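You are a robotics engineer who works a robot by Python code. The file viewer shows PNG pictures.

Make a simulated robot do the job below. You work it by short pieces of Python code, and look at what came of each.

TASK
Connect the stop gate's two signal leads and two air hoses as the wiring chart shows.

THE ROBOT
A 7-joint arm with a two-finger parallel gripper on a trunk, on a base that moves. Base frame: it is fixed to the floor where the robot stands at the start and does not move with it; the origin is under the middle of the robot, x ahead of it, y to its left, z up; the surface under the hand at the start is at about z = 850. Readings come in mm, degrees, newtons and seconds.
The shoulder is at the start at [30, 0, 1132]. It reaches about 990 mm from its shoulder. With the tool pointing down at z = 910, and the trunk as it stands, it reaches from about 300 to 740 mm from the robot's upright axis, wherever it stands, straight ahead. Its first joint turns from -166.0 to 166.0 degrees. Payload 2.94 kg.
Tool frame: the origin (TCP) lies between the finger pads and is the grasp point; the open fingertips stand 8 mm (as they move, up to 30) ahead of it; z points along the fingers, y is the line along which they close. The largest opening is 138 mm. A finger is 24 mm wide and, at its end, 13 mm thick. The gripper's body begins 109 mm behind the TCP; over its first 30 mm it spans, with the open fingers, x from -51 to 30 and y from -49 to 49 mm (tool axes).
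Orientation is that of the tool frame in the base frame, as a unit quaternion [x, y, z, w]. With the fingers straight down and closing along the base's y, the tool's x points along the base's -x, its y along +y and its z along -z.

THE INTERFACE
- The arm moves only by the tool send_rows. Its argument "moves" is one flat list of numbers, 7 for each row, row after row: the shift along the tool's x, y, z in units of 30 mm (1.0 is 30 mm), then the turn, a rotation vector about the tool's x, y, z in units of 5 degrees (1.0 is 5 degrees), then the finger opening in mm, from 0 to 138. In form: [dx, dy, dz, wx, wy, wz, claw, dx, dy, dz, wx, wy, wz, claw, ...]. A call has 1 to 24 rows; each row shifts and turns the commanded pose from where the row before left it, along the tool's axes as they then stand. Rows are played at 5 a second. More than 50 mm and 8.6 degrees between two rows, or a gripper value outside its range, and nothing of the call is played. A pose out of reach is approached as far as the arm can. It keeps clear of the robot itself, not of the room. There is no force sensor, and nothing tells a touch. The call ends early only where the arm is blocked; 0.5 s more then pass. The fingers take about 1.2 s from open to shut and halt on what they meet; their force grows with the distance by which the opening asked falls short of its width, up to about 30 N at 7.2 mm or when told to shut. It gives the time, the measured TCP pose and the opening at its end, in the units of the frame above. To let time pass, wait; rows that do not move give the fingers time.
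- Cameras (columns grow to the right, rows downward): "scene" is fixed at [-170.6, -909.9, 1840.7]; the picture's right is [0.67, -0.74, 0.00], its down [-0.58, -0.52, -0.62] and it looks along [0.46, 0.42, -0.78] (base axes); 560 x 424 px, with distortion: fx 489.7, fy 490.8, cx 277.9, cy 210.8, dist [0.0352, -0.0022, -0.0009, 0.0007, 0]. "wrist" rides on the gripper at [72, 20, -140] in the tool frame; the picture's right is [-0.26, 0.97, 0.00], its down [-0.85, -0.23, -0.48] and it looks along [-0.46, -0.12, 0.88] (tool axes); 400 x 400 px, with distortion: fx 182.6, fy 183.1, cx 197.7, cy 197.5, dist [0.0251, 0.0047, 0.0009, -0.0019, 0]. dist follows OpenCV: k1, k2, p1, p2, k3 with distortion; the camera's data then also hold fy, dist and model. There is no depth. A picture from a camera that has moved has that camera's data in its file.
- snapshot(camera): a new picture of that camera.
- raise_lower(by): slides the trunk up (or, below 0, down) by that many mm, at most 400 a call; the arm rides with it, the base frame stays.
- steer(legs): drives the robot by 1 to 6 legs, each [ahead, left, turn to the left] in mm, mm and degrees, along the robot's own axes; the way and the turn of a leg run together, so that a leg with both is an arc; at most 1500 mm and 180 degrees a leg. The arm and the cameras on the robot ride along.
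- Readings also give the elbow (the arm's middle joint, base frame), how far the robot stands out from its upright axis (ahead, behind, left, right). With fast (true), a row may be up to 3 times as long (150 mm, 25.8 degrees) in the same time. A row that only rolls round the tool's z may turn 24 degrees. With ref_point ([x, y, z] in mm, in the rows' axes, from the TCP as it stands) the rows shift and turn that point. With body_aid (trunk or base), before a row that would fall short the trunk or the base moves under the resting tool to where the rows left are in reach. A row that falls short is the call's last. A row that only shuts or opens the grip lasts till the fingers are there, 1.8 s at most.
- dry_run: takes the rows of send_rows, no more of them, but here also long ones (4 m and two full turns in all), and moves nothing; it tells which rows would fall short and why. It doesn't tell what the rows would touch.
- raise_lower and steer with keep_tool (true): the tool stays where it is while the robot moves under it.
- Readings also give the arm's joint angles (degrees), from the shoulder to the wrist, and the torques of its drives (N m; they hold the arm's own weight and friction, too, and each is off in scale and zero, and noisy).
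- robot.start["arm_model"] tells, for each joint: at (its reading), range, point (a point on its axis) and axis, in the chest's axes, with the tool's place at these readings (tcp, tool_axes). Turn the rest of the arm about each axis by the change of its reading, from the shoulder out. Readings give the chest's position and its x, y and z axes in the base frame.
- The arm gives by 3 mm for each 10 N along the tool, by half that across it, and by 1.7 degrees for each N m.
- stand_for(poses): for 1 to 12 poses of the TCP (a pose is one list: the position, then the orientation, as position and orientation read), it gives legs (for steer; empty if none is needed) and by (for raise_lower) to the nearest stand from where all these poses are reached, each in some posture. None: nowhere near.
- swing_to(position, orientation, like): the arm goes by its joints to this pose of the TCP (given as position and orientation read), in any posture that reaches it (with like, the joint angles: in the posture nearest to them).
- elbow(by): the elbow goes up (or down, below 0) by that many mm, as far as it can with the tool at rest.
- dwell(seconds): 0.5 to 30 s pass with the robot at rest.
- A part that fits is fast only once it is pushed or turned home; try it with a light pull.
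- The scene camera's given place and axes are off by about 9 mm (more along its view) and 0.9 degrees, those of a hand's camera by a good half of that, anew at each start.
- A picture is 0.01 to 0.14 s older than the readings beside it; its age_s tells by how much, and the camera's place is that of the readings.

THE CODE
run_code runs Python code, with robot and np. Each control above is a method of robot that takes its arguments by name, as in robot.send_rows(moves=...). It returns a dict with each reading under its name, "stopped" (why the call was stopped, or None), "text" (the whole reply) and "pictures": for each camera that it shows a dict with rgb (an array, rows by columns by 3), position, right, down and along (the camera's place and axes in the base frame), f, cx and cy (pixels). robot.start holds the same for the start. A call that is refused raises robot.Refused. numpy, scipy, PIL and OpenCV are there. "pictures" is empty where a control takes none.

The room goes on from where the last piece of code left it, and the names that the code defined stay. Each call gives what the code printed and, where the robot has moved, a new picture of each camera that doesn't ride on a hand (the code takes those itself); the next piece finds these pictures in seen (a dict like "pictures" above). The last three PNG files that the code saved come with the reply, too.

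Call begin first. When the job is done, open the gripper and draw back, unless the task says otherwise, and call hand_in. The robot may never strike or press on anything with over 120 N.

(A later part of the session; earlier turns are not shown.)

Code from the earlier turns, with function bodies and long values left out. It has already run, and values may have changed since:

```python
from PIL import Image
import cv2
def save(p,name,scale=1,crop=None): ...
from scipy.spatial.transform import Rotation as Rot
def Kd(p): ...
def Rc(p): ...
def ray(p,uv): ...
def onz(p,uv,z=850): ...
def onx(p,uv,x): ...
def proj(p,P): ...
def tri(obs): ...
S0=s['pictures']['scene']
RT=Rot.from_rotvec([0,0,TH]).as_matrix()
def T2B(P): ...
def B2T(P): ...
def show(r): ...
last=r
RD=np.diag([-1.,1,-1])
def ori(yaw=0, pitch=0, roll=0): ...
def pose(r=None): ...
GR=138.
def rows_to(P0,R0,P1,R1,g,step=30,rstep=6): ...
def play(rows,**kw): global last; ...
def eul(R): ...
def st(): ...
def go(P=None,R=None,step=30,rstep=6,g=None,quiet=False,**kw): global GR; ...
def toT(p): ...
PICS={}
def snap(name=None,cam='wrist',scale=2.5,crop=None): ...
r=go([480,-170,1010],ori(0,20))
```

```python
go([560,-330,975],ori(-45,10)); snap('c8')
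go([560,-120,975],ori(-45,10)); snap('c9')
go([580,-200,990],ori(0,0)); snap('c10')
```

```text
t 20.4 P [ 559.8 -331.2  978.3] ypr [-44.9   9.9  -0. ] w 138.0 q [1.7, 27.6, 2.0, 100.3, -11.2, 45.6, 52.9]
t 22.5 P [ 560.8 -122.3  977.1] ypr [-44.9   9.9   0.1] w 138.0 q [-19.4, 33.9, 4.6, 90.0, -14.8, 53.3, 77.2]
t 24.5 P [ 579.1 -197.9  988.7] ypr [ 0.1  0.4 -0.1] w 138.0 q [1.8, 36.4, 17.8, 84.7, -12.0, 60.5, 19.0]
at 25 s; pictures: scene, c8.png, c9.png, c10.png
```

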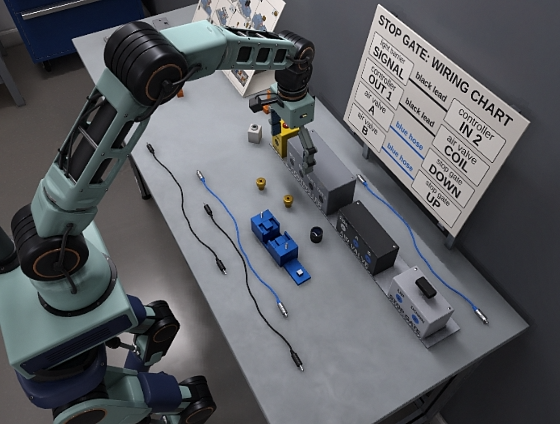

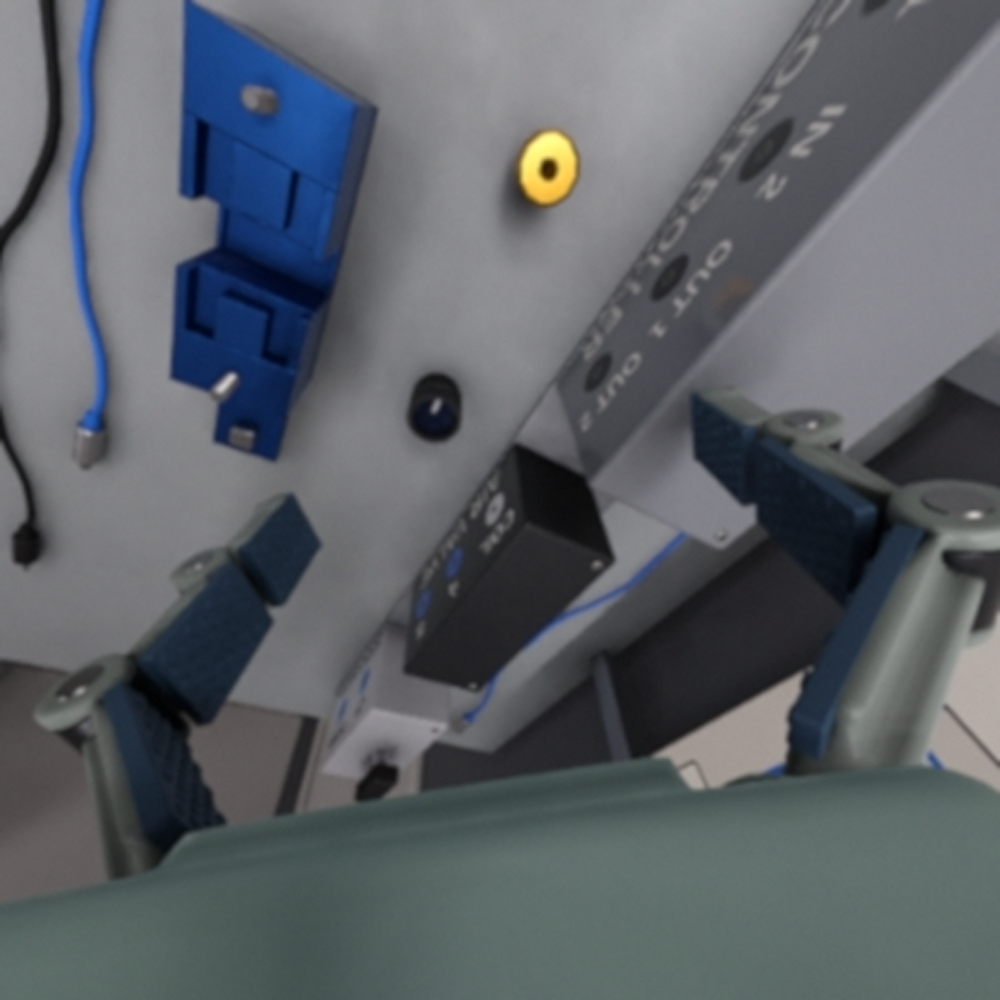

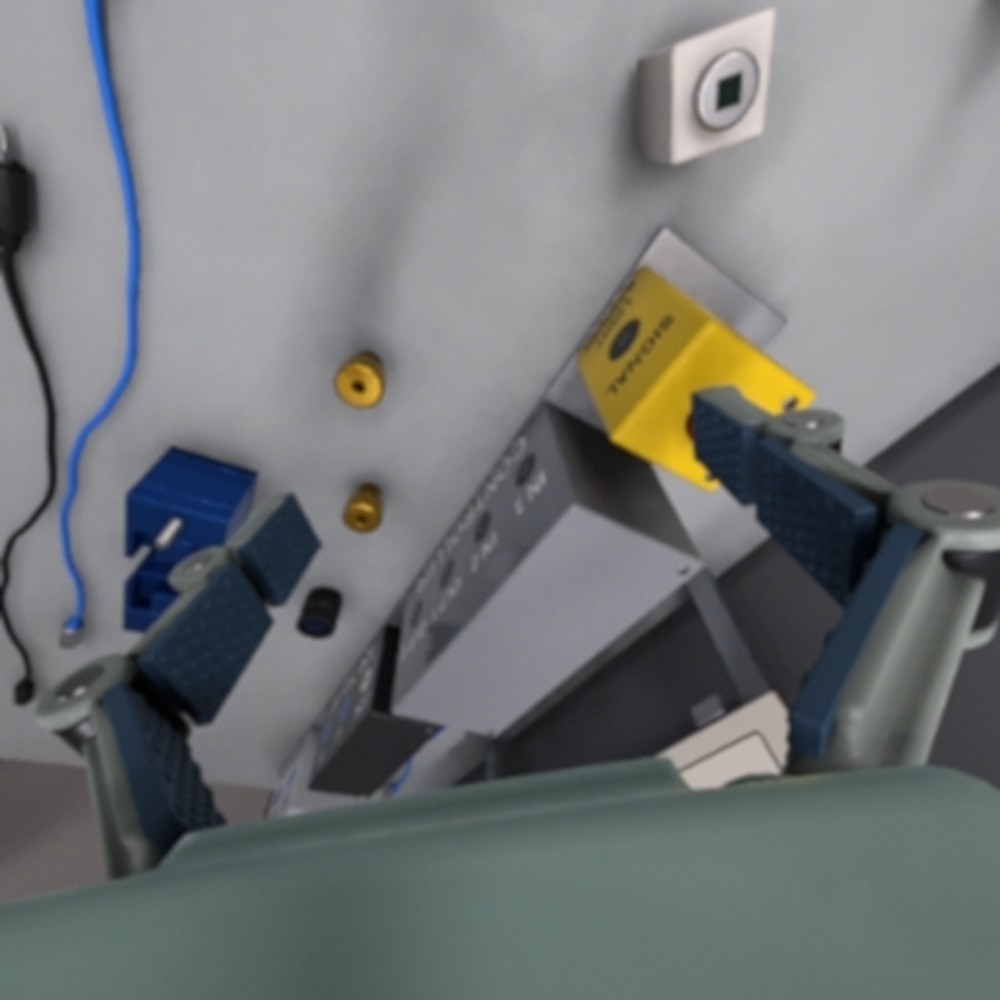

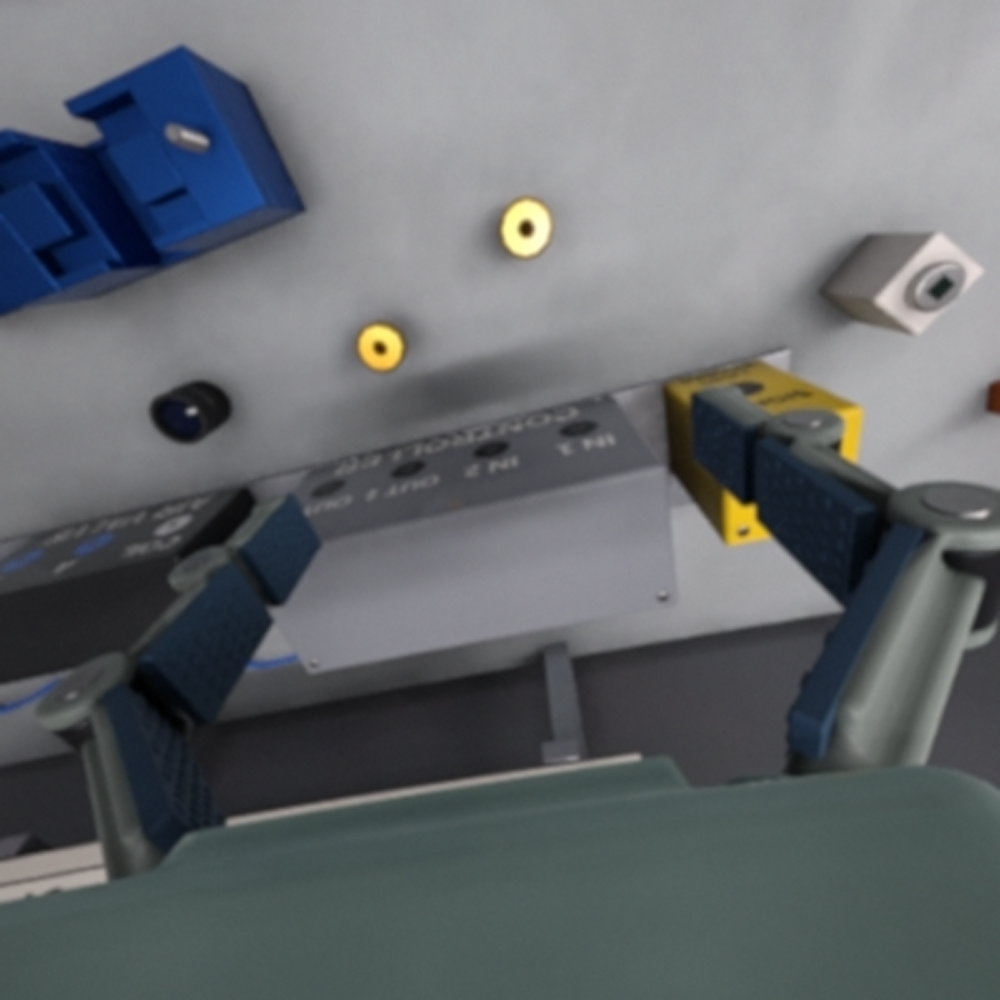

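```python
from scipy.optimize import least_squares
OBS={'c1':dict(b1=(499,348),b2=(383,427),SIG=(661,450),IN1=(541,478),IN2=(476,493),OUT1=(412,508),OUT2=(350,522),B=(110,577)),
'c2':dict(b1=(178,327),b2=(65,440),SIG=(472,469),IN1=(319,507),OUT1=(153,545),OUT2=(75,564),wh=(636,391)),
'c3':dict(b1=(544,220),b2=(359,364),IN1=(593,444),IN2=(496,467),OUT1=(404,489),COIL=(146,552),A=(57,573),SIG=(774,400)),
'c4':dict(b2=(939,197),OUT1=(880,377),COIL=(550,456),A=(447,481),B=(357,502),UP=(158,550),DOWN=(66,572)),
'c5':dict(UP=(495,462),DOWN=(392,487),A=(846,376)),
'c6':dict(DOWN=(229,377),UP=(348,420),B=(547,492),A=(616,517),COIL=(684,543)),
'c7':dict(B=(54,307),A=(191,357),COIL=(315,403),OUT2=(501,471),OUT1=(577,497),IN2=(646,522),IN1=(708,545),b2=(643,396),b1=(812,403)),
'c8':dict(b2=(549,169),IN2=(765,150),OUT1=(669,277),OUT2=(598,373),COIL=(495,508),A=(455,562),B=(422,607)),
'c9':dict(b1=(358,386),b2=(362,516),SIG=(624,340),IN1=(526,468),IN2=(483,526),wh=(729,90)),
'c10':dict(b1=(526,228),b2=(380,348),IN1=(579,429),IN2=(492,450),OUT1=(408,469),OUT2=(328,488),COIL=(173,526),A=(95,545),wh=(940,287))}
def U(uv,s=2.5): return (np.array(uv,float)+.5)/s-.5
for k,p in PICS.items():
    P,R=p['tcp']; print(k,R.T@(p['position']-P), np.round(np.degrees(Rot.from_matrix(R.T@Rc(p)).as_rotvec()),2))
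names=sorted({n for o in OBS.values() for n in o})
X0={n:tri([(PICS[k],U(o[n])) for k,o in OBS.items() if n in o]) for n in names}
for n in names: print(n,X0[n][0],np.array(X0[n][1]))
```

```text
c1 [  72.9   18.1 -139.8] [-20.  -26.  102.8]
c2 [  74.1   19.5 -140.8] [-19.8 -26.1 102.8]
c3 [  72.8   18.1 -139.8] [-20.  -26.  102.8]
c4 [  73.1   19.9 -139.8] [-20.  -26.  102.8]
c5 [  72.4   19.1 -138.7] [-20.  -26.  102.9]
c6 [  74.2   18.5 -139.5] [-19.8 -26.1 102.8]
c7 [  71.9   18.3 -140.4] [-19.9 -26.1 102.7]
c8 [  73.1   17.7 -139.2] [-19.9 -25.9 102.8]
c9 [  72.4   18.6 -140.1] [-19.9 -26.1 102.7]
c10 [  73.7   18.9 -139.1] [-19.8 -25.8 102.7]
A [ 600.5 -453.5  893. ] [0.6 1.1 2.9 2.2 4.  3.9 2. ]
B [ 601.4 -503.7  891. ] [1.6 1.8 0.5 3.7 1.2]
COIL [ 601.3 -401.5  892.2] [0.7 2.  1.  3.6 3.8 2.8]
DOWN [ 601.4 -672.   890.5] [0.8 2.5 2.2]
IN1 [ 603.  -157.7  891.7] [0.5 2.5 1.1 1.1 2.4 1.8]
IN2 [ 602.6 -205.2  892.1] [1.  1.6 2.1 4.6 1.  2. ]
OUT1 [ 600.1 -253.9  894.2] [0.4 2.  0.8 1.9 4.1 4.2 1.5]
OUT2 [ 601.3 -303.1  892.1] [0.4 1.6 3.2 4.  2.2]
SIG [603.4 -73.4 892.5] [0.5 2.8 1.2 2.1]
UP [ 601.6 -616.6  890.8] [0.7 2.6 2.4]
b1 [ 504.5 -163.1  877. ] [0.2 2.  0.8 1.9 1.8 2.3]
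b2 [ 537.2 -248.1  877.7] [1.3 1.9 1.7 2.1 3.8 3.8 3.1 2.3]
wh [575.9   9.2 897.7] [2.9 2.8 1.3]
at 25 s; pictures: none, as the robot has not moved
```

```python
tc0=np.mean([p['tcp'][1].T@(p['position']-p['tcp'][0]) for p in PICS.values()],0)
Rc0=Rot.from_matrix([p['tcp'][1].T@Rc(p) for p in PICS.values()]).mean().as_matrix()
def toolpose(p):
    # blend the TCP reading and the camera reading
    P,R=p['tcp']; R2=Rc(p)@Rc0.T; P2=p['position']-R2@tc0
    Rm=Rot.from_matrix([R,R2]).mean().as_matrix()
    return (P+P2)/2,Rm
def camfrom(p,P,R,tc,Rcam):
    q=dict(p); M=R@Rcam; q['position']=P+R@tc; q['right'],q['down'],q['along']=M.T; return q
def bundle(OBS,X0,sp=0.45,sr=0.08,su=0.35):
    keys=list(OBS); names=sorted({n for o in OBS.values() for n in o})
    TP={k:toolpose(PICS[k]) for k in keys}
    def unpack(x):
        tc=tc0+x[:3]; Rcam=Rc0@Rot.from_rotvec(np.radians(x[3:6])).as_matrix()
        X=dict(zip(names,x[6:6+3*len(names)].reshape(-1,3))); D=x[6+3*len(names):].reshape(-1,6)
        return tc,Rcam,X,D
    def res(x):
        tc,Rcam,X,D=unpack(x); out=[x[:3]/5,x[3:6]/0.6,D[:,:3].ravel()/sp,D[:,3:].ravel()/sr]
        for k,d in zip(keys,D):
            P,R=TP[k]; q=camfrom(PICS[k],P+d[:3],R@Rot.from_rotvec(np.radians(d[3:])).as_matrix(),tc,Rcam)
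            ns=list(OBS[k]); out.append(((proj(q,[X[n] for n in ns])-U([OBS[k][n] for n in ns]))/su).ravel())
        return np.concatenate(out)
    x0=np.concatenate([np.zeros(6)]+[X0[n] for n in names]+[np.zeros(6*len(keys))])
    s=least_squares(res,x0,loss='soft_l1')
    cov=np.linalg.inv(s.jac.T@s.jac); sd=np.sqrt(np.diag(cov))
    print('mount',np.round(s.x[:6],2).tolist(),'sd',np.round(sd[:6],2).tolist(),'rms px',su*np.sqrt(np.mean(s.fun[6+6*len(keys):]**2)))
    tc,Rcam,X,D=unpack(s.x)
    for i,n in enumerate(names): print(n,X[n],sd[6+3*i:9+3*i])
    print(np.round(D,2))
    return tc,Rcam,X
TC,RC,PX=bundle(OBS,{n:X0[n][0] for n in names})
```

```text
mount [-3.78, 1.47, 1.06, -0.76, -0.14, -0.17] sd [0.99, 0.7, 1.58, 0.19, 0.11, 0.09] rms px 0.195021774727572
A [ 604.8 -452.4  896.9] [0.5 0.6 1.6]
B [ 604.  -500.3  897.5] [0.7 0.6 1.7]
COIL [ 605.  -400.1  897.1] [0.5 0.6 1.6]
DOWN [ 603.4 -667.6  897.5] [1.  0.8 1.9]
IN1 [ 606.1 -157.8  897.3] [0.6 0.6 1.6]
IN2 [ 605.7 -205.9  897.2] [0.6 0.5 1.6]
OUT1 [ 605.2 -254.2  897.3] [0.5 0.5 1.6]
OUT2 [ 605.5 -302.3  897.1] [0.6 0.6 1.6]
SIG [606.2 -74.9 897.5] [0.7 0.6 1.8]
UP [ 604.1 -613.8  896.9] [0.9 0.7 1.8]
b1 [ 509.7 -163.4  881.4] [0.5 0.6 1.6]
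b2 [ 542.4 -248.9  881.2] [0.5 0.5 1.6]
wh [580.7   6.5 900.2] [0.8 0.7 1.7]
[[-0.1  0.  -0.3 -0.   0.  -0. ]
 [ 0.3  0.1  0.5  0.  -0.   0. ]
 [-0.  -0.2 -0.5 -0.   0.  -0. ]
 [ 0.2 -0.1  0.1  0.  -0.   0. ]
 [-0.3  0.  -0.5  0.   0.  -0. ]
 [ 0.3  0.1  0.2  0.  -0.  -0. ]
 [-0.4  0.1  0.5 -0.  -0.   0. ]
 [ 0.3 -0.   0.2 -0.  -0.   0. ]
 [-0.3  0.   0.   0.  -0.  -0. ]
 [-0.   0.  -0.3  0.   0.   0. ]]
at 25 s; pictures: none, as the robot has not moved
```

```python
def calib(p):
    P,R=toolpose(p); q=camfrom(p,P,R,TC,RC); q['tool']=(P,R); return q
CP={k:calib(p) for k,p in PICS.items()}
def snap(name=None,scale=2.5,crop=None,sv=True):
    p=toT(robot.snapshot(camera='wrist')['pictures']['wrist']); p['tcp']=pose(); p['w']=last['gripper_width']
    q=calib(p)
    if name:
        PICS[name]=p; CP[name]=q
        if sv: save(p,name+'.png',scale,crop)
    return q
def grip(g,n=1):
    global GR; GR=g; r=play([[0,0,0,0,0,0,g]]*n); return r
go([400,-100,1000],ori(60,0),g=60)
go([360,-80,930],ori(90,0)); snap('p1')
go([360,-120,905],ori(90,0),g=14); snap('p2')
```

```text
t 27.0 P [399.7 -97.7 999. ] ypr [59.7  0.1  0.1] w 60.5 q [3.9, 18.8, 37.7, 114.3, -14.6, 51.4, -17.7]
t 28.7 P [362.1 -82.  930.7] ypr [90.  -0.1  0.2] w 60.5 q [1.8, 25.1, 40.7, 122.0, -24.6, 41.4, -34.4]
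t 29.5 P [ 360.3 -122.2  905. ] ypr [90.  -0.   0.2] w 14.5 q [5.4, 25.7, 38.1, 126.9, -27.1, 35.6, -37.0]
at 29 s; pictures: scene, p1.png, p2.png
```

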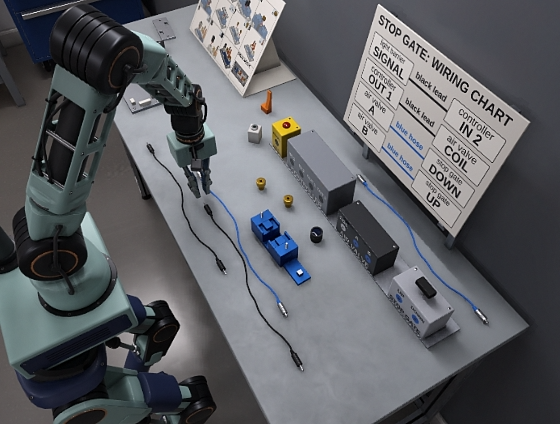

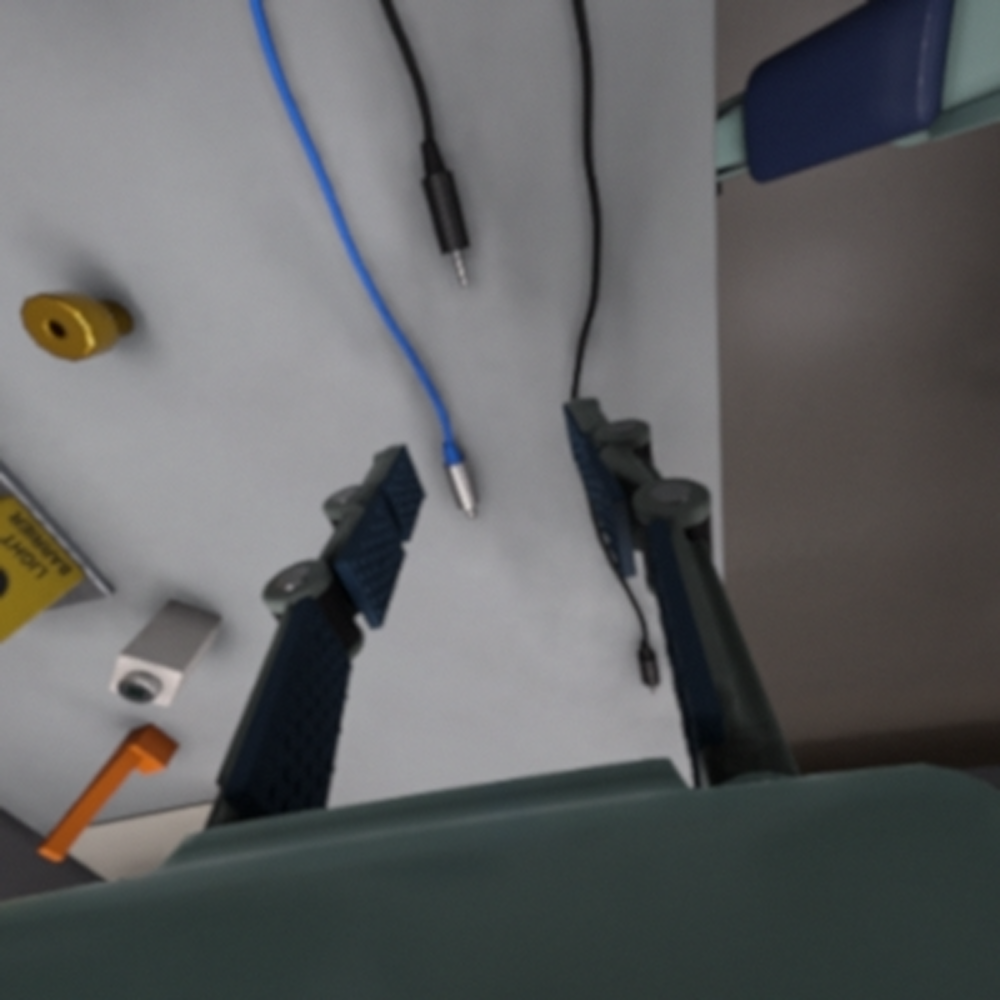

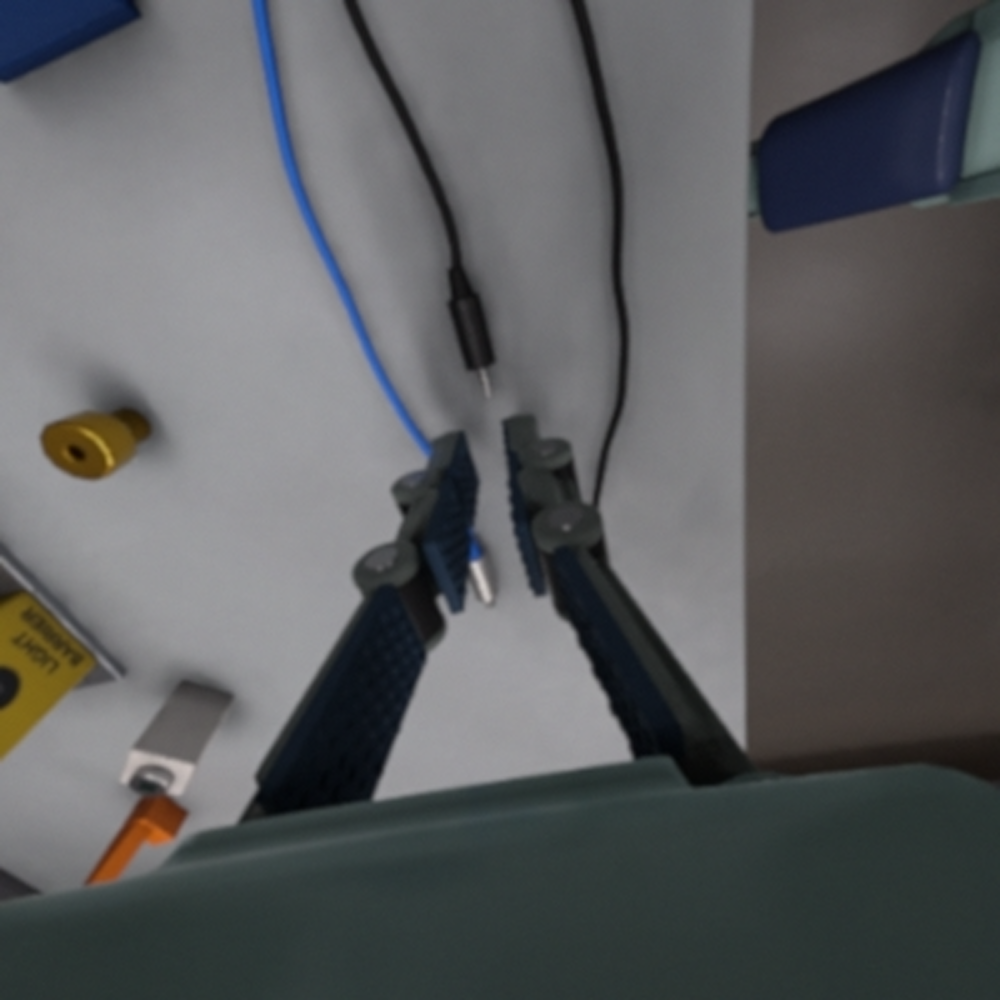

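```python
def toolcam(p=None):
    q=dict(CP['p2']); q['position']=TC; q['right'],q['down'],q['along']=RC.T; return q
TCAM=toolcam()
def zoom(p,name,c,half=50,s=10,marks=(),lines=(),gamma=1.0):
    x0,y0=int(round(c[0]-half)),int(round(c[1]-half)); x0=max(0,x0);y0=max(0,y0)
    im=p['rgb'][y0:y0+2*half,x0:x0+2*half]
    im=cv2.resize(np.ascontiguousarray(im),None,fx=s,fy=s,interpolation=cv2.INTER_CUBIC)
    if gamma!=1: im=(255*(im/255.)**gamma).astype(np.uint8)
    f=lambda uv:(int(round((uv[0]-x0+.5)*s-.5)),int(round((uv[1]-y0+.5)*s-.5)))
    for m in marks: cv2.drawMarker(im,f(m),(255,0,0),cv2.MARKER_CROSS,10,1)
    for L in lines: cv2.polylines(im,[np.array([f(m) for m in L])],False,(0,255,0),1)
    if name: Image.fromarray(im).save(name+'.png'); print(name,'origin',x0,y0,'s',s)
    ZO[name]=(x0,y0,s); return im
ZO={}
def Z(name,uv):
    x0,y0,s=ZO[name]; return (np.array(uv,float)+.5)/s-.5+[x0,y0]
L=[]
for y in(-7.25,7.25): L.append(proj(TCAM,[[12,y,0],[12,y,30],[-12,y,30],[-12,y,0]]))
zoom(CP['p2'],'z1',(195,170),70,7,lines=L,gamma=0.6)
go([370,-110,905],ori(0,0),g=100); snap('p3')
```

```text
z1 origin 125 100 s 7
t 33.0 P [ 369.1 -107.6  907.6] ypr [-0. -0.  0.] w 100.0 q [-15.7, 22.9, 15.6, 124.4, -10.7, 33.9, 39.6]
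at 33 s; pictures: scene, z1.png, p3.png
```

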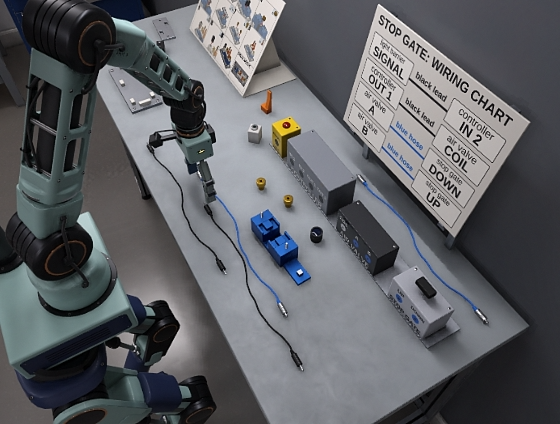

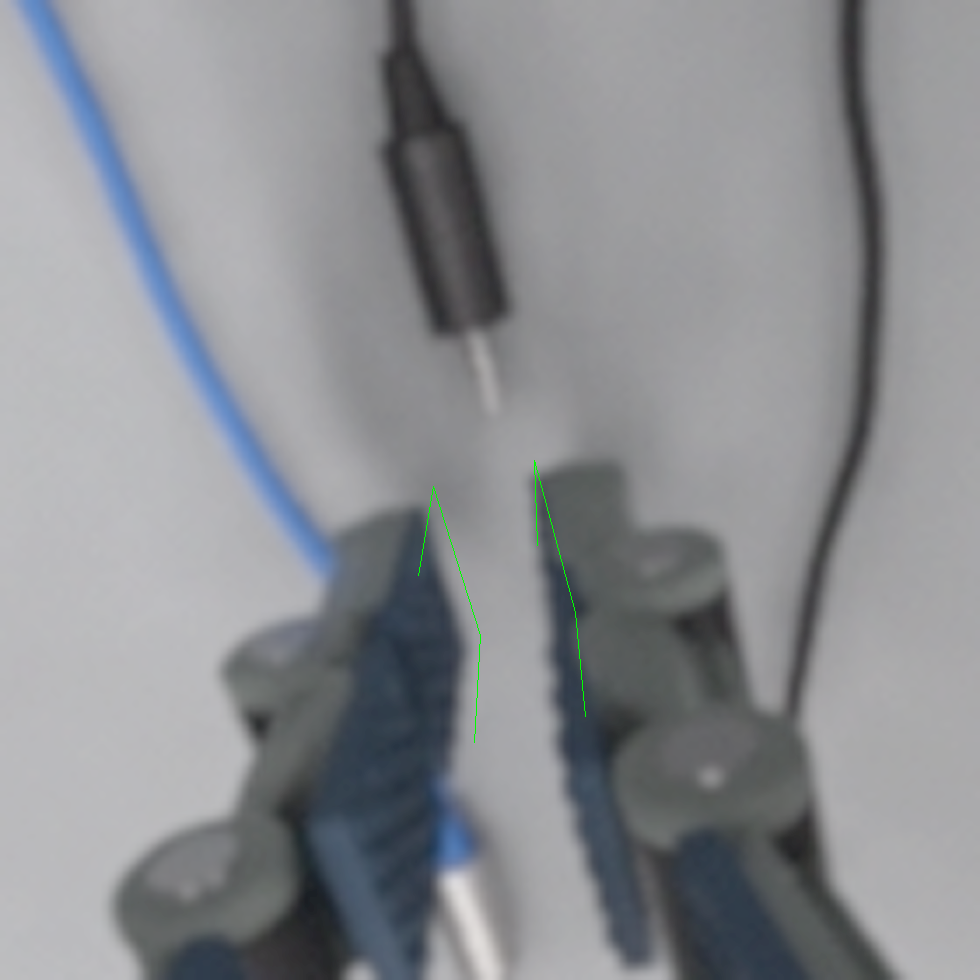

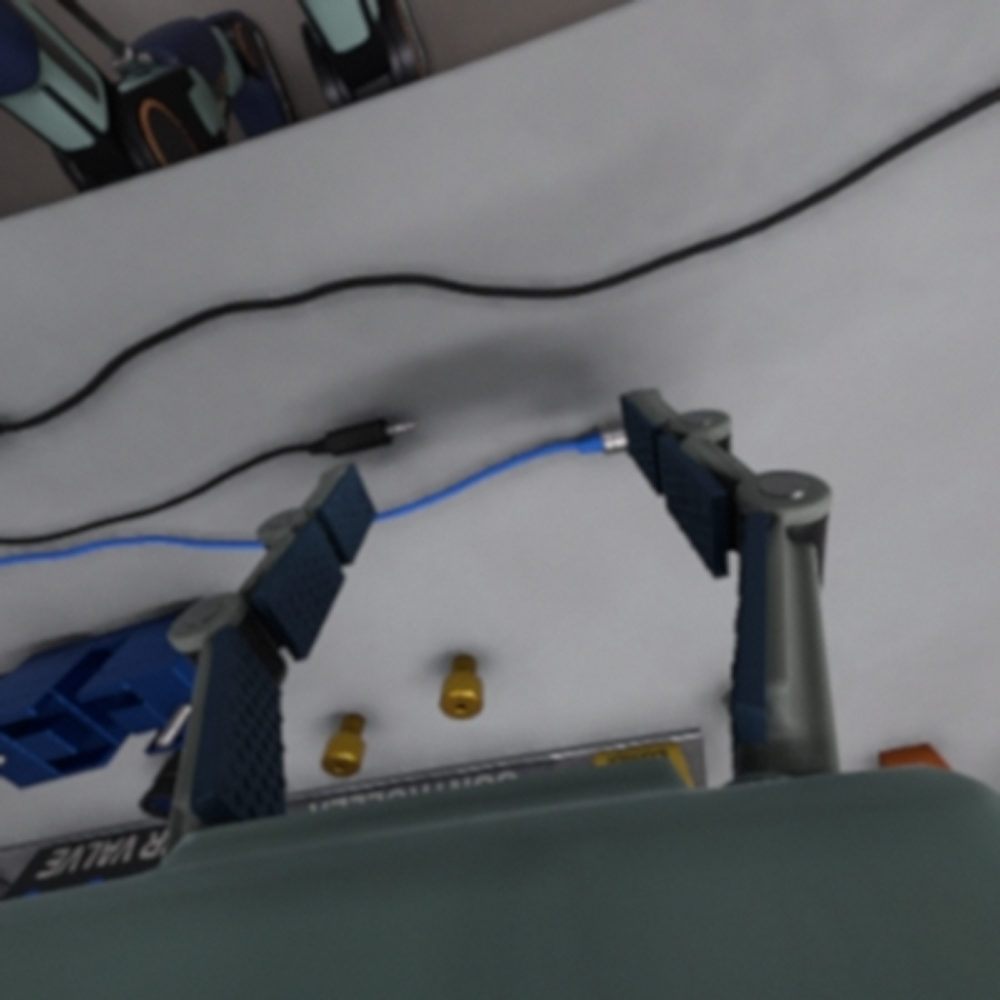

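```python
go([400,-50,890],ori(0,0),g=138); snap('p4',sv=False)
go([385,-150,890],ori(0,0)); snap('p5',sv=False)
zoom(CP['p4'],'z1',proj(CP['p4'],[378,-45,857])[0],45,10,gamma=0.8)
zoom(CP['p5'],'z2',proj(CP['p5'],[347,-160,857])[0],45,10,gamma=0.6)
L=[]
for y in(-69,69): L.append(proj(TCAM,[[12,y,-20],[12,y,8],[-12,y,8],[-12,y,-20]]))
zoom(CP['c5'],'z3',(200,200),110,5,lines=L,gamma=0.6);
```

```text
t 34.1 P [399.3 -49.5 887.1] ypr [-0.1 -0.2 -0.2] w 138.1 q [-21.2, 31.6, 15.3, 113.4, -13.4, 36.8, 45.7]
t 35.4 P [ 385.3 -152.   892.9] ypr [-0.   0.1  0.6] w 138.1 q [-8.6, 24.1, 15.5, 126.0, -11.5, 30.8, 33.1]
z1 origin 151 112 s 10
z2 origin 131 96 s 10
z3 origin 90 90 s 5
at 35 s; pictures: scene, z1.png, z2.png, z3.png
```

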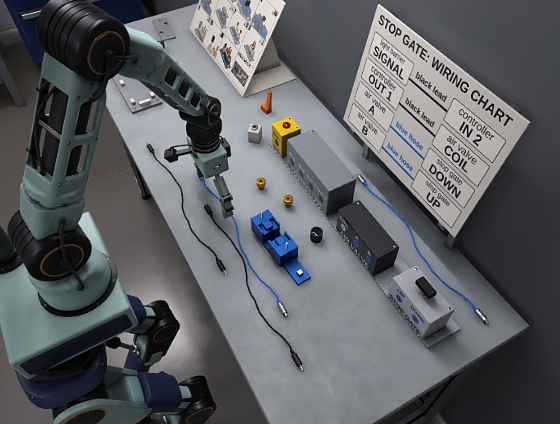

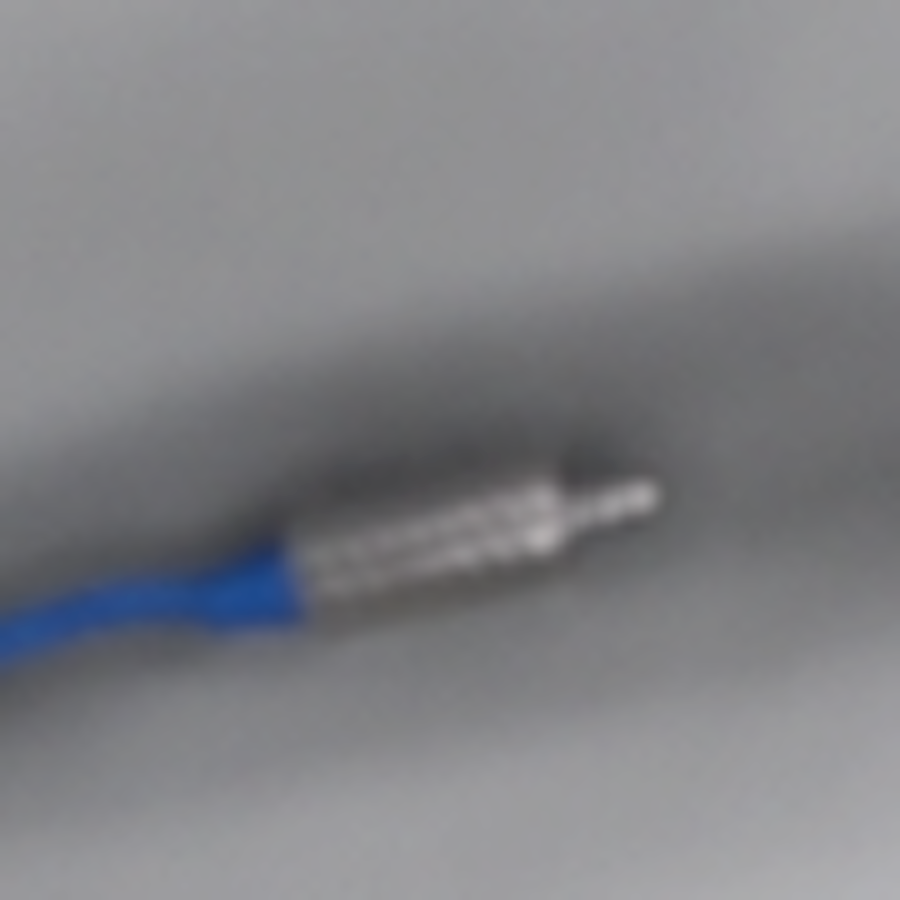

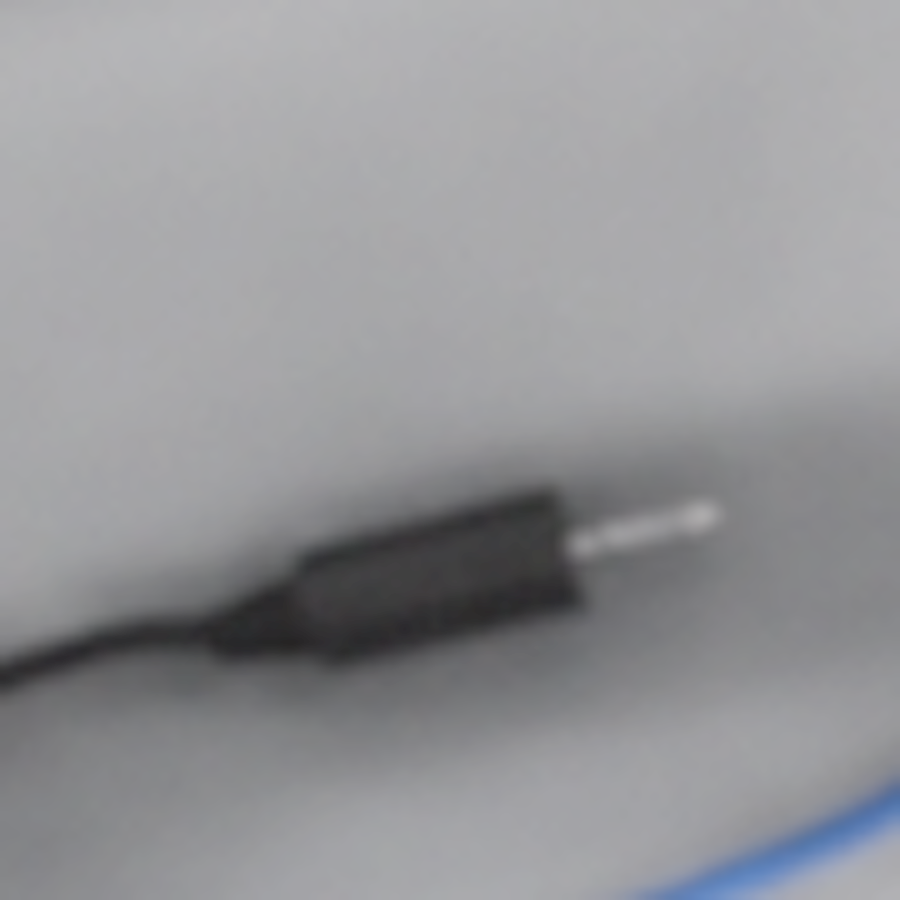

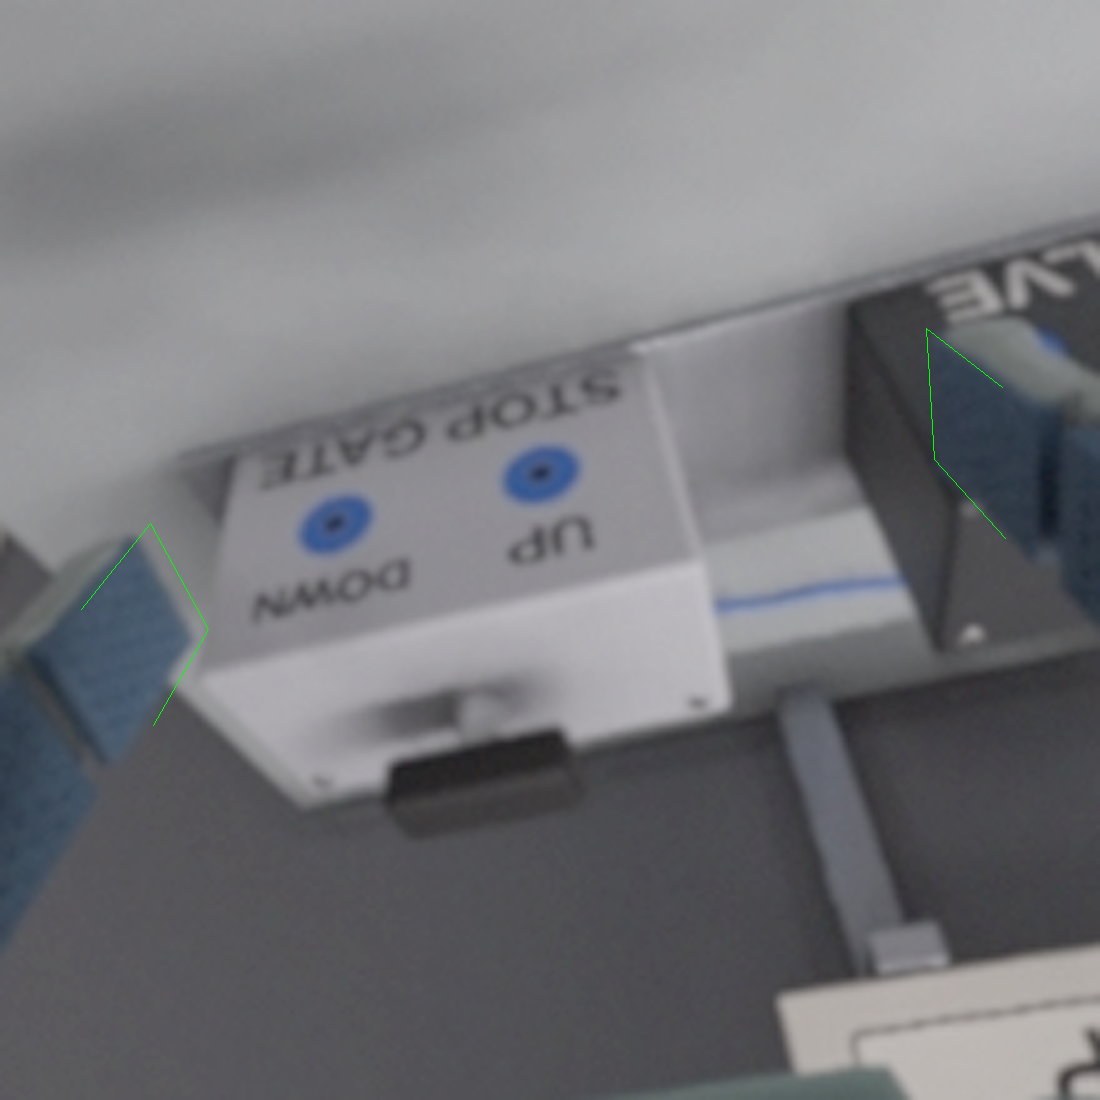

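```python
t,e=tri([(CP['p1'],U((464,286))),(CP['p2'],(np.array([495,413])+.5)/7-.5+[125,100]),(CP['p3'],U((415,426))),(CP['p5'],Z('z2',(718,513)))]);print('L2a tip',t,np.array(e))
za=t[2]
for n,uv in dict(tip=(718,513),front=(570,545),back=(315,610),boot=(205,635),e1=(430,518),e2=(457,637)).items(): print(n,onz(CP['p5'],Z('z2',uv),za))
t,e=tri([(CP['p1'],U((473,517))),(CP['p2'],U((491,606))),(CP['p4'],Z('z1',(660,492)))]);print('H1a tip',t,np.array(e))
for n,uv in dict(tip=(660,492),front=(563,517),back=(295,583),boot=(195,603),e1=(420,505),e2=(448,612)).items(): print(n,onz(CP['p4'],Z('z1',uv),za))
# plate corner, blue block corners, knob
print(tri([(CP['c2'],U((547,398))),(CP['c3'],U((825,327))),(CP['c9'],U((667,228))),(CP['c10'],U((789,350)))]))
print('knob',tri([(CP['c1'],U((224,474))),(CP['c3'],U((122,441))),(CP['c4'],U((592,319))),(CP['c7'],U((415,310))),(CP['c8'],U((434,415)))]))
print('blk',tri([(CP['c3'],U((181,217))),(CP['c7'],U((724,254))),(CP['c1'],U((290,362)))]))
print('blk2',tri([(CP['c4'],U((498,161))),(CP['c7'],U((401,96)))]))
print('blkplate',tri([(CP['c4'],U((312,176))),(CP['c6'],U((727,293))),(CP['c8'],U((276,459)))]),tri([(CP['c4'],U((238,35))),(CP['c6'],U((779,220)))]))
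print('pin',tri([(CP['c7'],U((768,172))),(CP['c10'],U((172,131))),(CP['c8'],U((252,98)))]))
print('ctrl top',tri([(CP['c3'],U((694,527))),(CP['c9'],U((577,506))),(CP['c2'],U((358,597)))]),tri([(CP['c3'],U((671,614))),(CP['c9'],U((683,570))),(CP['c10'],U((663,596)))]))
print('valve top',tri([(CP['c4'],U((619,569))),(CP['c8'],U((597,565))),(CP['c6'],U((680,645)))]))
print('gate top',tri([(CP['c5'],U((573,576))),(CP['c6'],U((354,564))),(CP['c8'],U((434,729)))]))
```

```text
L2a tip [ 357.2 -138.   862.7] [0.8 0.3 0.4 0.6]
tip [ 356.7 -137.6  862.7]
front [ 356.  -151.5  862.7]
back [ 355.6 -176.3  862.7]
boot [ 355.2 -187.1  862.7]
e1 [ 350.3 -163.1  862.7]
e2 [ 361.5 -164.3  862.7]
H1a tip [386.4 -27.3 859.1] [0.6 0.4 0.3]
tip [384.9 -27.2 862.7]
front [384.9 -36.4 862.7]
back [384.6 -62.3 862.7]
boot [384.1 -72.  862.7]
e1 [380.4 -48.8 862.7]
e2 [391.1 -49.1 862.7]
(array([608.4, -29.8, 854.4]), [np.float64(0.7345068563331153), np.float64(0.5901068258720221), np.float64(1.401108901084604), np.float64(0.3073444024029897)])
knob (array([ 550.5, -370.7,  878.2]), [np.float64(0.8339324955559222), np.float64(0.5539803288284654), np.float64(0.7591200732822156), np.float64(1.0577576310670562), np.float64(0.9601302567488219)])
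blk (array([ 474.9, -267.5,  899.8]), [np.float64(0.26870033489936684), np.float64(0.0788026359751171), np.float64(0.21479852673612965)])
blk2 (array([ 484. , -395.8,  899.1]), [np.float64(0.16217031771056653), np.float64(0.16217031771060214)])
blkplate (array([ 480.5, -458.8,  856.8]), [np.float64(1.0255761540419068), np.float64(0.9012883182913684), np.float64(0.37403505167359324)]) (array([ 446. , -460.4,  858.2]), [np.float64(0.4411432881224324), np.float64(0.4411432881224465)])
pin (array([ 450.8, -280.7,  917.7]), [np.float64(0.7243240661122228), np.float64(0.7577306326044199), np.float64(0.08121015989051124)])
ctrl top (array([ 608.8, -131. ,  954.1]), [np.float64(0.42097435823232565), np.float64(0.7384074664339796), np.float64(0.3474038742972292)]) (array([ 676.5, -138.2,  957.2]), [np.float64(0.1897887401168585), np.float64(0.21702839785172945), np.float64(0.3475050771287012)])
valve top (array([ 654.7, -379.9,  935.8]), [np.float64(0.5651058392239817), np.float64(0.4552055354379485), np.float64(0.6877665657278745)])
gate top (array([ 658.4, -589. ,  936.4]), [np.float64(1.1299769283412004), np.float64(0.47984737079748957), np.float64(1.4345210297157593)])
at 35 s; pictures: none, as the robot has not moved
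```

```python
go([380,-150,930],ori(0,0))
def meas():
    p=toT(robot.snapshot(camera='wrist')['pictures']['wrist']); p['tcp']=pose(); return toolpose(p)
def rel(d,g=None,step=30,Rw=None,**kw):
    global GR
    if g is not None: GR=g
    P0,R0=pose(); return play(rows_to(P0,R0,P0+np.array(d,float),R0,GR,step),**kw)
def dw(t=0.5):
    global last; last=robot.dwell(seconds=t); return last
print(pose()[0],meas()[0]); dw(1); print(pose()[0],meas()[0]); dw(1); print(pose()[0],meas()[0])
for d in [(1,0,0)]*3+[(-1,0,0)]*3+[(0,1,0)]*3+[(0,-1,0)]*3+[(0,0,1)]*3+[(0,0,-1)]*3:
    rel(d); print(d,last['clock'],pose()[0],meas()[0],eul(pose()[1]),last['joint torques'])
```

```text
t 36.2 P [ 380.9 -147.6  928.1] ypr [ 0.   0.5 -0.2] w 138.1 q [-8.7, 18.8, 16.7, 125.6, -9.7, 36.5, 32.8]
[ 380.9 -147.6  928.1] [ 380.2 -147.9  927.9]
[ 380.5 -147.4  928.2] [ 379.8 -147.7  928.1]
[ 380.6 -147.5  928.2] [ 379.8 -147.8  928.1]
(1, 0, 0) 38.7 [ 382.1 -147.4  927.3] [ 382.  -147.   927.9] [ 0.   0.3 -0.3] [-0.25, -11.17, 1.5, -5.59, 0.07, 0.18, -0.03]
(1, 0, 0) 39.1 [ 382.  -148.7  928.4] [ 381.8 -148.4  928.5] [ 0.1  0.5 -0.4] [0.45, -11.12, 1.53, -5.63, 0.13, 0.21, -0.08]
(1, 0, 0) 39.6 [ 384.1 -148.9  928.3] [ 383.4 -148.2  928.1] [ 0.1  0.5 -0.4] [0.44, -11.13, 1.25, -5.88, 0.13, 0.18, -0.06]
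(-1, 0, 0) 40.2 [ 381.7 -149.7  929.7] [ 382.2 -149.1  929. ] [ 0.1  0.5 -0.4] [0.1, -11.13, 1.45, -5.19, 0.09, 0.09, -0.01]
(-1, 0, 0) 40.7 [ 381.4 -148.6  928.1] [ 380.7 -148.4  928.1] [ 0.1  0.5 -0.3] [-0.4, -12.11, 1.36, -5.26, 0.06, 0.02, 0.02]
(-1, 0, 0) 41.1 [ 379.4 -150.2  928.7] [ 380.4 -149.   928.4] [ 0.1  0.5 -0.3] [-0.68, -11.55, 1.59, -5.19, 0.09, 0.08, 0.05]
(0, 1, 0) 41.5 [ 380.4 -146.8  928.2] [ 380.2 -147.5  928.8] [ 0.1  0.5 -0.3] [-0.29, -10.9, 1.14, -5.5, -0.04, 0.2, 0.01]
(0, 1, 0) 42.0 [ 380.5 -145.5  929.8] [ 380.5 -145.5  929.1] [ 0.1  0.5 -0.3] [-0.06, -11.15, 1.34, -5.8, 0.01, 0.24, -0.05]
(0, 1, 0) 42.7 [ 380.  -145.   928.2] [ 380.  -144.9  928.4] [ 0.1  0.4 -0.3] [0.37, -11.63, 1.39, -5.4, 0.13, 0.17, -0.07]
(0, -1, 0) 42.9 [ 379.9 -145.1  928.3] [ 380.  -145.   928.5] [ 0.   0.5 -0.3] [0.02, -11.43, 1.31, -5.61, 0.09, 0.15, -0.06]
(0, -1, 0) 43.3 [ 378.6 -146.8  928. ] [ 379.3 -146.1  928.2] [ 0.   0.5 -0.3] [0.33, -12.21, 1.51, -5.46, 0.14, 0.03, -0.02]
(0, -1, 0) 43.8 [ 379.6 -147.9  927.2] [ 379.9 -148.1  927.7] [ 0.   0.5 -0.3] [-0.02, -11.09, 1.42, -5.35, 0.17, 0.05, -0.06]
(0, 0, 1) 44.5 [ 379.2 -148.   929.4] [ 379.6 -147.5  929.9] [ 0.   0.5 -0.3] [-0.45, -11.03, 1.23, -5.72, 0.02, 0.04, 0.05]
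(0, 0, 1) 44.9 [ 379.3 -148.5  929.8] [ 379.4 -147.6  929.5] [ 0.1  0.3 -0.4] [0.19, -11.6, 1.41, -5.98, 0.19, 0.19, -0.08]
(0, 0, 1) 45.3 [ 380.7 -147.6  931.3] [ 379.9 -147.1  930.7] [ 0.   0.4 -0.3] [0.31, -11.57, 1.37, -5.75, 0.12, 0.16, -0.04]
(0, 0, -1) 45.6 [ 380.8 -147.6  931.3] [ 380.  -147.1  930.7] [ 0.   0.4 -0.3] [-0.1, -11.21, 1.13, -5.59, 0.06, 0.13, -0.03]
(0, 0, -1) 46.0 [ 378.  -147.7  929.9] [ 378.4 -147.7  929.7] [ 0.   0.4 -0.3] [-0.24, -11.12, 0.97, -5.23, 0.05, 0.07, -0.02]
(0, 0, -1) 46.6 [ 379.2 -147.7  929.1] [ 379.  -147.6  928.5] [ 0.   0.4 -0.3] [-0.28, -11.27, 1.38, -5.66, -0.01, 0.12, -0.01]
at 47 s; pictures: scene
```

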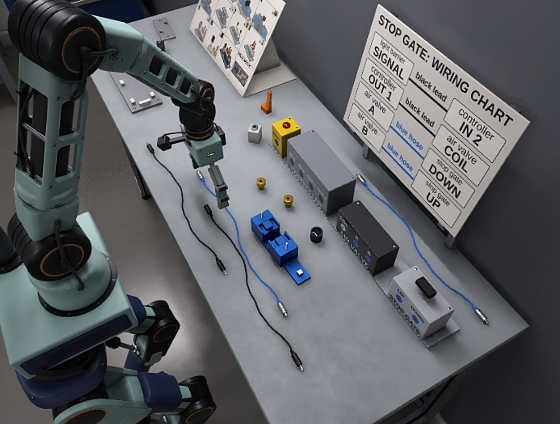

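```python
CMD=list(meas())
def mv(P=None,R=None,g=None,step=30,rstep=6,fix=0,quiet=False,via=None,**kw):
    """move the commanded pose; via: list of (P,R) passed on the way; fix: corrections from readings"""
    global GR,CMD
    if g is not None: GR=g
    P1=CMD[0] if P is None else np.array(P,float); R1=CMD[1] if R is None else R
    rows=[];Pa,Ra=CMD
    for Pb,Rb in (via or [])+[(P1,R1)]:
        Pb=np.array(Pb,float); Rb=Ra if Rb is None else Rb
        rows+=rows_to(Pa,Ra,Pb,Rb,GR,step,rstep); Pa,Ra=Pb,Rb
    r=play(rows,**kw); CMD=[P1,R1]
    if r['stopped']: CMD=list(meas()); st(); raise RuntimeError('stopped '+str(r['stopped']))
    for i in range(fix):
        Pm,Rm=meas(); e=np.linalg.norm(Pm-P1); er=np.degrees(Rot.from_matrix(Rm.T@R1).magnitude())
        if e<0.7 and er<0.3: break
        k=1.0 if e>2 else 0.7
        play(rows_to(Pm,Rm,Pm+k*(P1-Pm),Rm@Rot.from_rotvec(k*Rot.from_matrix(Rm.T@R1).as_rotvec()).as_matrix(),GR))
    if not quiet:
        Pm,Rm=meas(); print('t',last['clock'],'P',Pm,'err',Pm-P1,'ypr',eul(Rm),'w',last['gripper_width'],'q',last['joint angles'])
    return r
def jac():
    m=robot.start['arm_model']; q=np.array(last['joint angles'])-np.array(m['at'])
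    R=np.eye(3);t=np.zeros(3);A=[];Pt=[]
    for i in range(7):
        a=R@np.array(m['axis'][i]); p=R@np.array(m['point'][i])+t; A.append(a);Pt.append(p)
        Ri=Rot.from_rotvec(a/np.linalg.norm(a)*np.radians(q[i])).as_matrix(); R=Ri@R; t=Ri@(t-p)+p
    tcp=R@np.array(m['tcp'])+t; C=RT.T@np.array(last['chest axes']).T
    return np.array([C@np.cross(a,tcp-p) for a,p in zip(A,Pt)])/1000, [C@p+B2T(last['chest position']) for p in Pt]
def tq(): return np.array(last['joint torques'])
def force(t0):
    J,_=jac(); w=np.array([1/.5,1/.6,1/.3,1/.4,1/.1,1/.1,0])
    return -np.linalg.lstsq(J*w[:,None],(tq()-t0)*w,rcond=None)[0]
mv([380,-150,1000],quiet=True)
mv([450,-580,930],ori(-90,8),g=12,via=[([400,-540,1000],ori(-70,8))],fix=1)
mv([450,-580,892],fix=2)
t0=tq()
for z in np.arange(891,876,-1.):
    mv([450,-580,z],quiet=True); F=force(t0); print(z,meas()[0],F,last['gripper_width'])
    if F[2]>7 or meas()[0][2]-z>2.8: break
mv([450,-580,920])
```

```text
t 52.3 P [ 450.7 -580.5  930.4] err [ 0.7 -0.5  0.4] ypr [-89.6   8.2   0. ] w 11.5 q [20.7, 30.9, -12.3, 104.9, -1.1, 40.6, 59.9]
t 53.9 P [ 450.4 -580.9  891.3] err [ 0.4 -0.9 -0.7] ypr [-90.    8.2   0. ] w 11.5 q [20.7, 35.0, -12.2, 105.8, -0.3, 35.6, 60.3]
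891.0 [ 450.3 -580.9  891.3] [-0.   0.1 -0.4] 11.5
890.0 [ 450.8 -579.7  890. ] [-0.1  0.1  0.5] 11.5
889.0 [ 450.7 -579.6  890.1] [-0.2 -0.3 -0.5] 11.5
888.0 [ 450.6 -580.3  889.2] [-0.2 -0.1  0.1] 11.5
887.0 [ 450.6 -580.3  889.2] [ 0.2 -0.1 -0.6] 11.5
886.0 [ 450.1 -580.2  887.9] [-0.2  0.1  1. ] 11.5
885.0 [ 450.  -582.   886.5] [-0.6 -0.5  0.3] 11.5
884.0 [ 449.7 -581.2  885.3] [-0.2 -0.1 -0.1] 11.5
883.0 [ 450.4 -581.4  884.8] [-0.3 -0.3 -0.1] 11.5
882.0 [ 450.8 -580.9  883.5] [-0.3 -0.   1.1] 11.5
881.0 [ 450.7 -581.6  881.9] [-0.2  0.3  0.3] 11.5
880.0 [ 449.6 -581.9  881.6] [-0.2 -0.2  0.3] 11.5
879.0 [ 450.4 -581.6  881.1] [-0.3 -0.  -0.1] 11.5
878.0 [ 450.2 -581.   879.3] [ 0.2 -0.5 -1.8] 11.5
877.0 [ 450.3 -580.8  879.2] [-0.1 -1.2  0.8] 11.5
t 61.4 P [ 449.9 -582.1  920.5] err [-0.1 -2.1  0.5] ypr [-90.1   8.1   0.1] w 11.5 q [20.4, 32.0, -12.8, 105.1, -0.4, 39.3, 59.9]
at 61 s; pictures: scene
```

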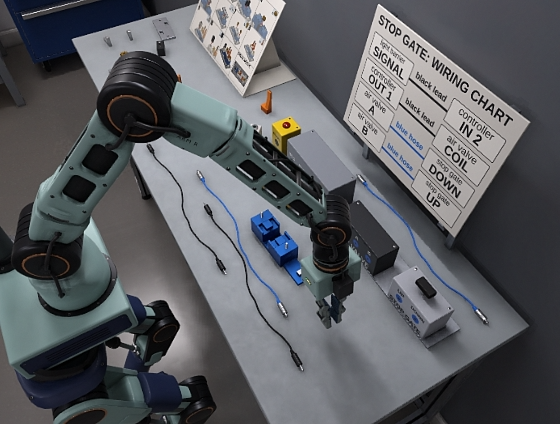

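```python
mv([450,-580,886]); t0=tq()
for z in np.arange(883,868,-1.):
    mv([450,-580,z],quiet=True); F=force(t0); print(z,meas()[0],F,tq(),last['gripper_width'])
    if abs(F[2])>6 or meas()[0][2]-z>4.5: break
snap('tt',sv=False); zoom(CP['tt'],'z1',(195,180),50,8)
mv([450,-580,920])
```

```text
t 62.3 P [ 450.9 -580.6  886.9] err [ 0.9 -0.6  0.9] ypr [-90.    8.2   0. ] w 11.5 q [20.5, 35.8, -12.5, 105.6, 0.3, 35.1, 60.0]
883.0 [ 451.6 -580.5  883.4] [-0.1 -0.3  0.1] [ -0.2 -15.8  -0.7  -5.7  -0.   -0.1  -0. ] 11.5
882.0 [ 452.  -582.   884.3] [ 0.2 -0.6 -0.4] [  0.3 -15.8  -0.7  -5.9   0.1   0.1  -0.1] 11.5
881.0 [ 451.5 -581.9  883. ] [-0.2 -0.6 -0.2] [ -0.  -15.9  -0.4  -5.8   0.   -0.   -0.1] 11.5
880.0 [ 451.5 -582.3  881.4] [ 0.  -0.1  0.1] [  0.1 -15.9  -0.8  -5.6  -0.   -0.1  -0. ] 11.5
879.0 [ 451.4 -582.3  881.3] [ 0.1 -0.3 -0.6] [  0.  -16.2  -0.8  -5.7  -0.   -0.   -0. ] 11.5
878.0 [ 451.6 -581.9  879.8] [ 0.  -0.2 -0.8] [  0.3 -16.1  -0.7  -6.   -0.1  -0.1  -0.1] 11.5
877.0 [ 451.6 -582.1  879.7] [0.1 0.2 1.2] [  0.8 -15.2  -0.7  -5.6  -0.1  -0.   -0.1] 11.5
876.0 [ 451.6 -582.1  879.7] [-0.2  0.6  5.1] [  0.  -13.2  -0.9  -4.9   0.   -0.1   0. ] 11.5
875.0 [ 451.5 -582.1  879.6] [ 1.4 -0.4  2.9] [ -0.5 -13.9  -1.   -4.2  -0.1   0.4   0. ] 11.5
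z1 origin 145 130 s 8
t 67.2 P [ 448.6 -581.7  921.4] err [-1.4 -1.7  1.4] ypr [-90.    8.2   0.1] w 11.5 q [20.0, 31.8, -13.3, 105.4, -0.1, 39.3, 59.5]
at 67 s; pictures: scene, z1.png
```

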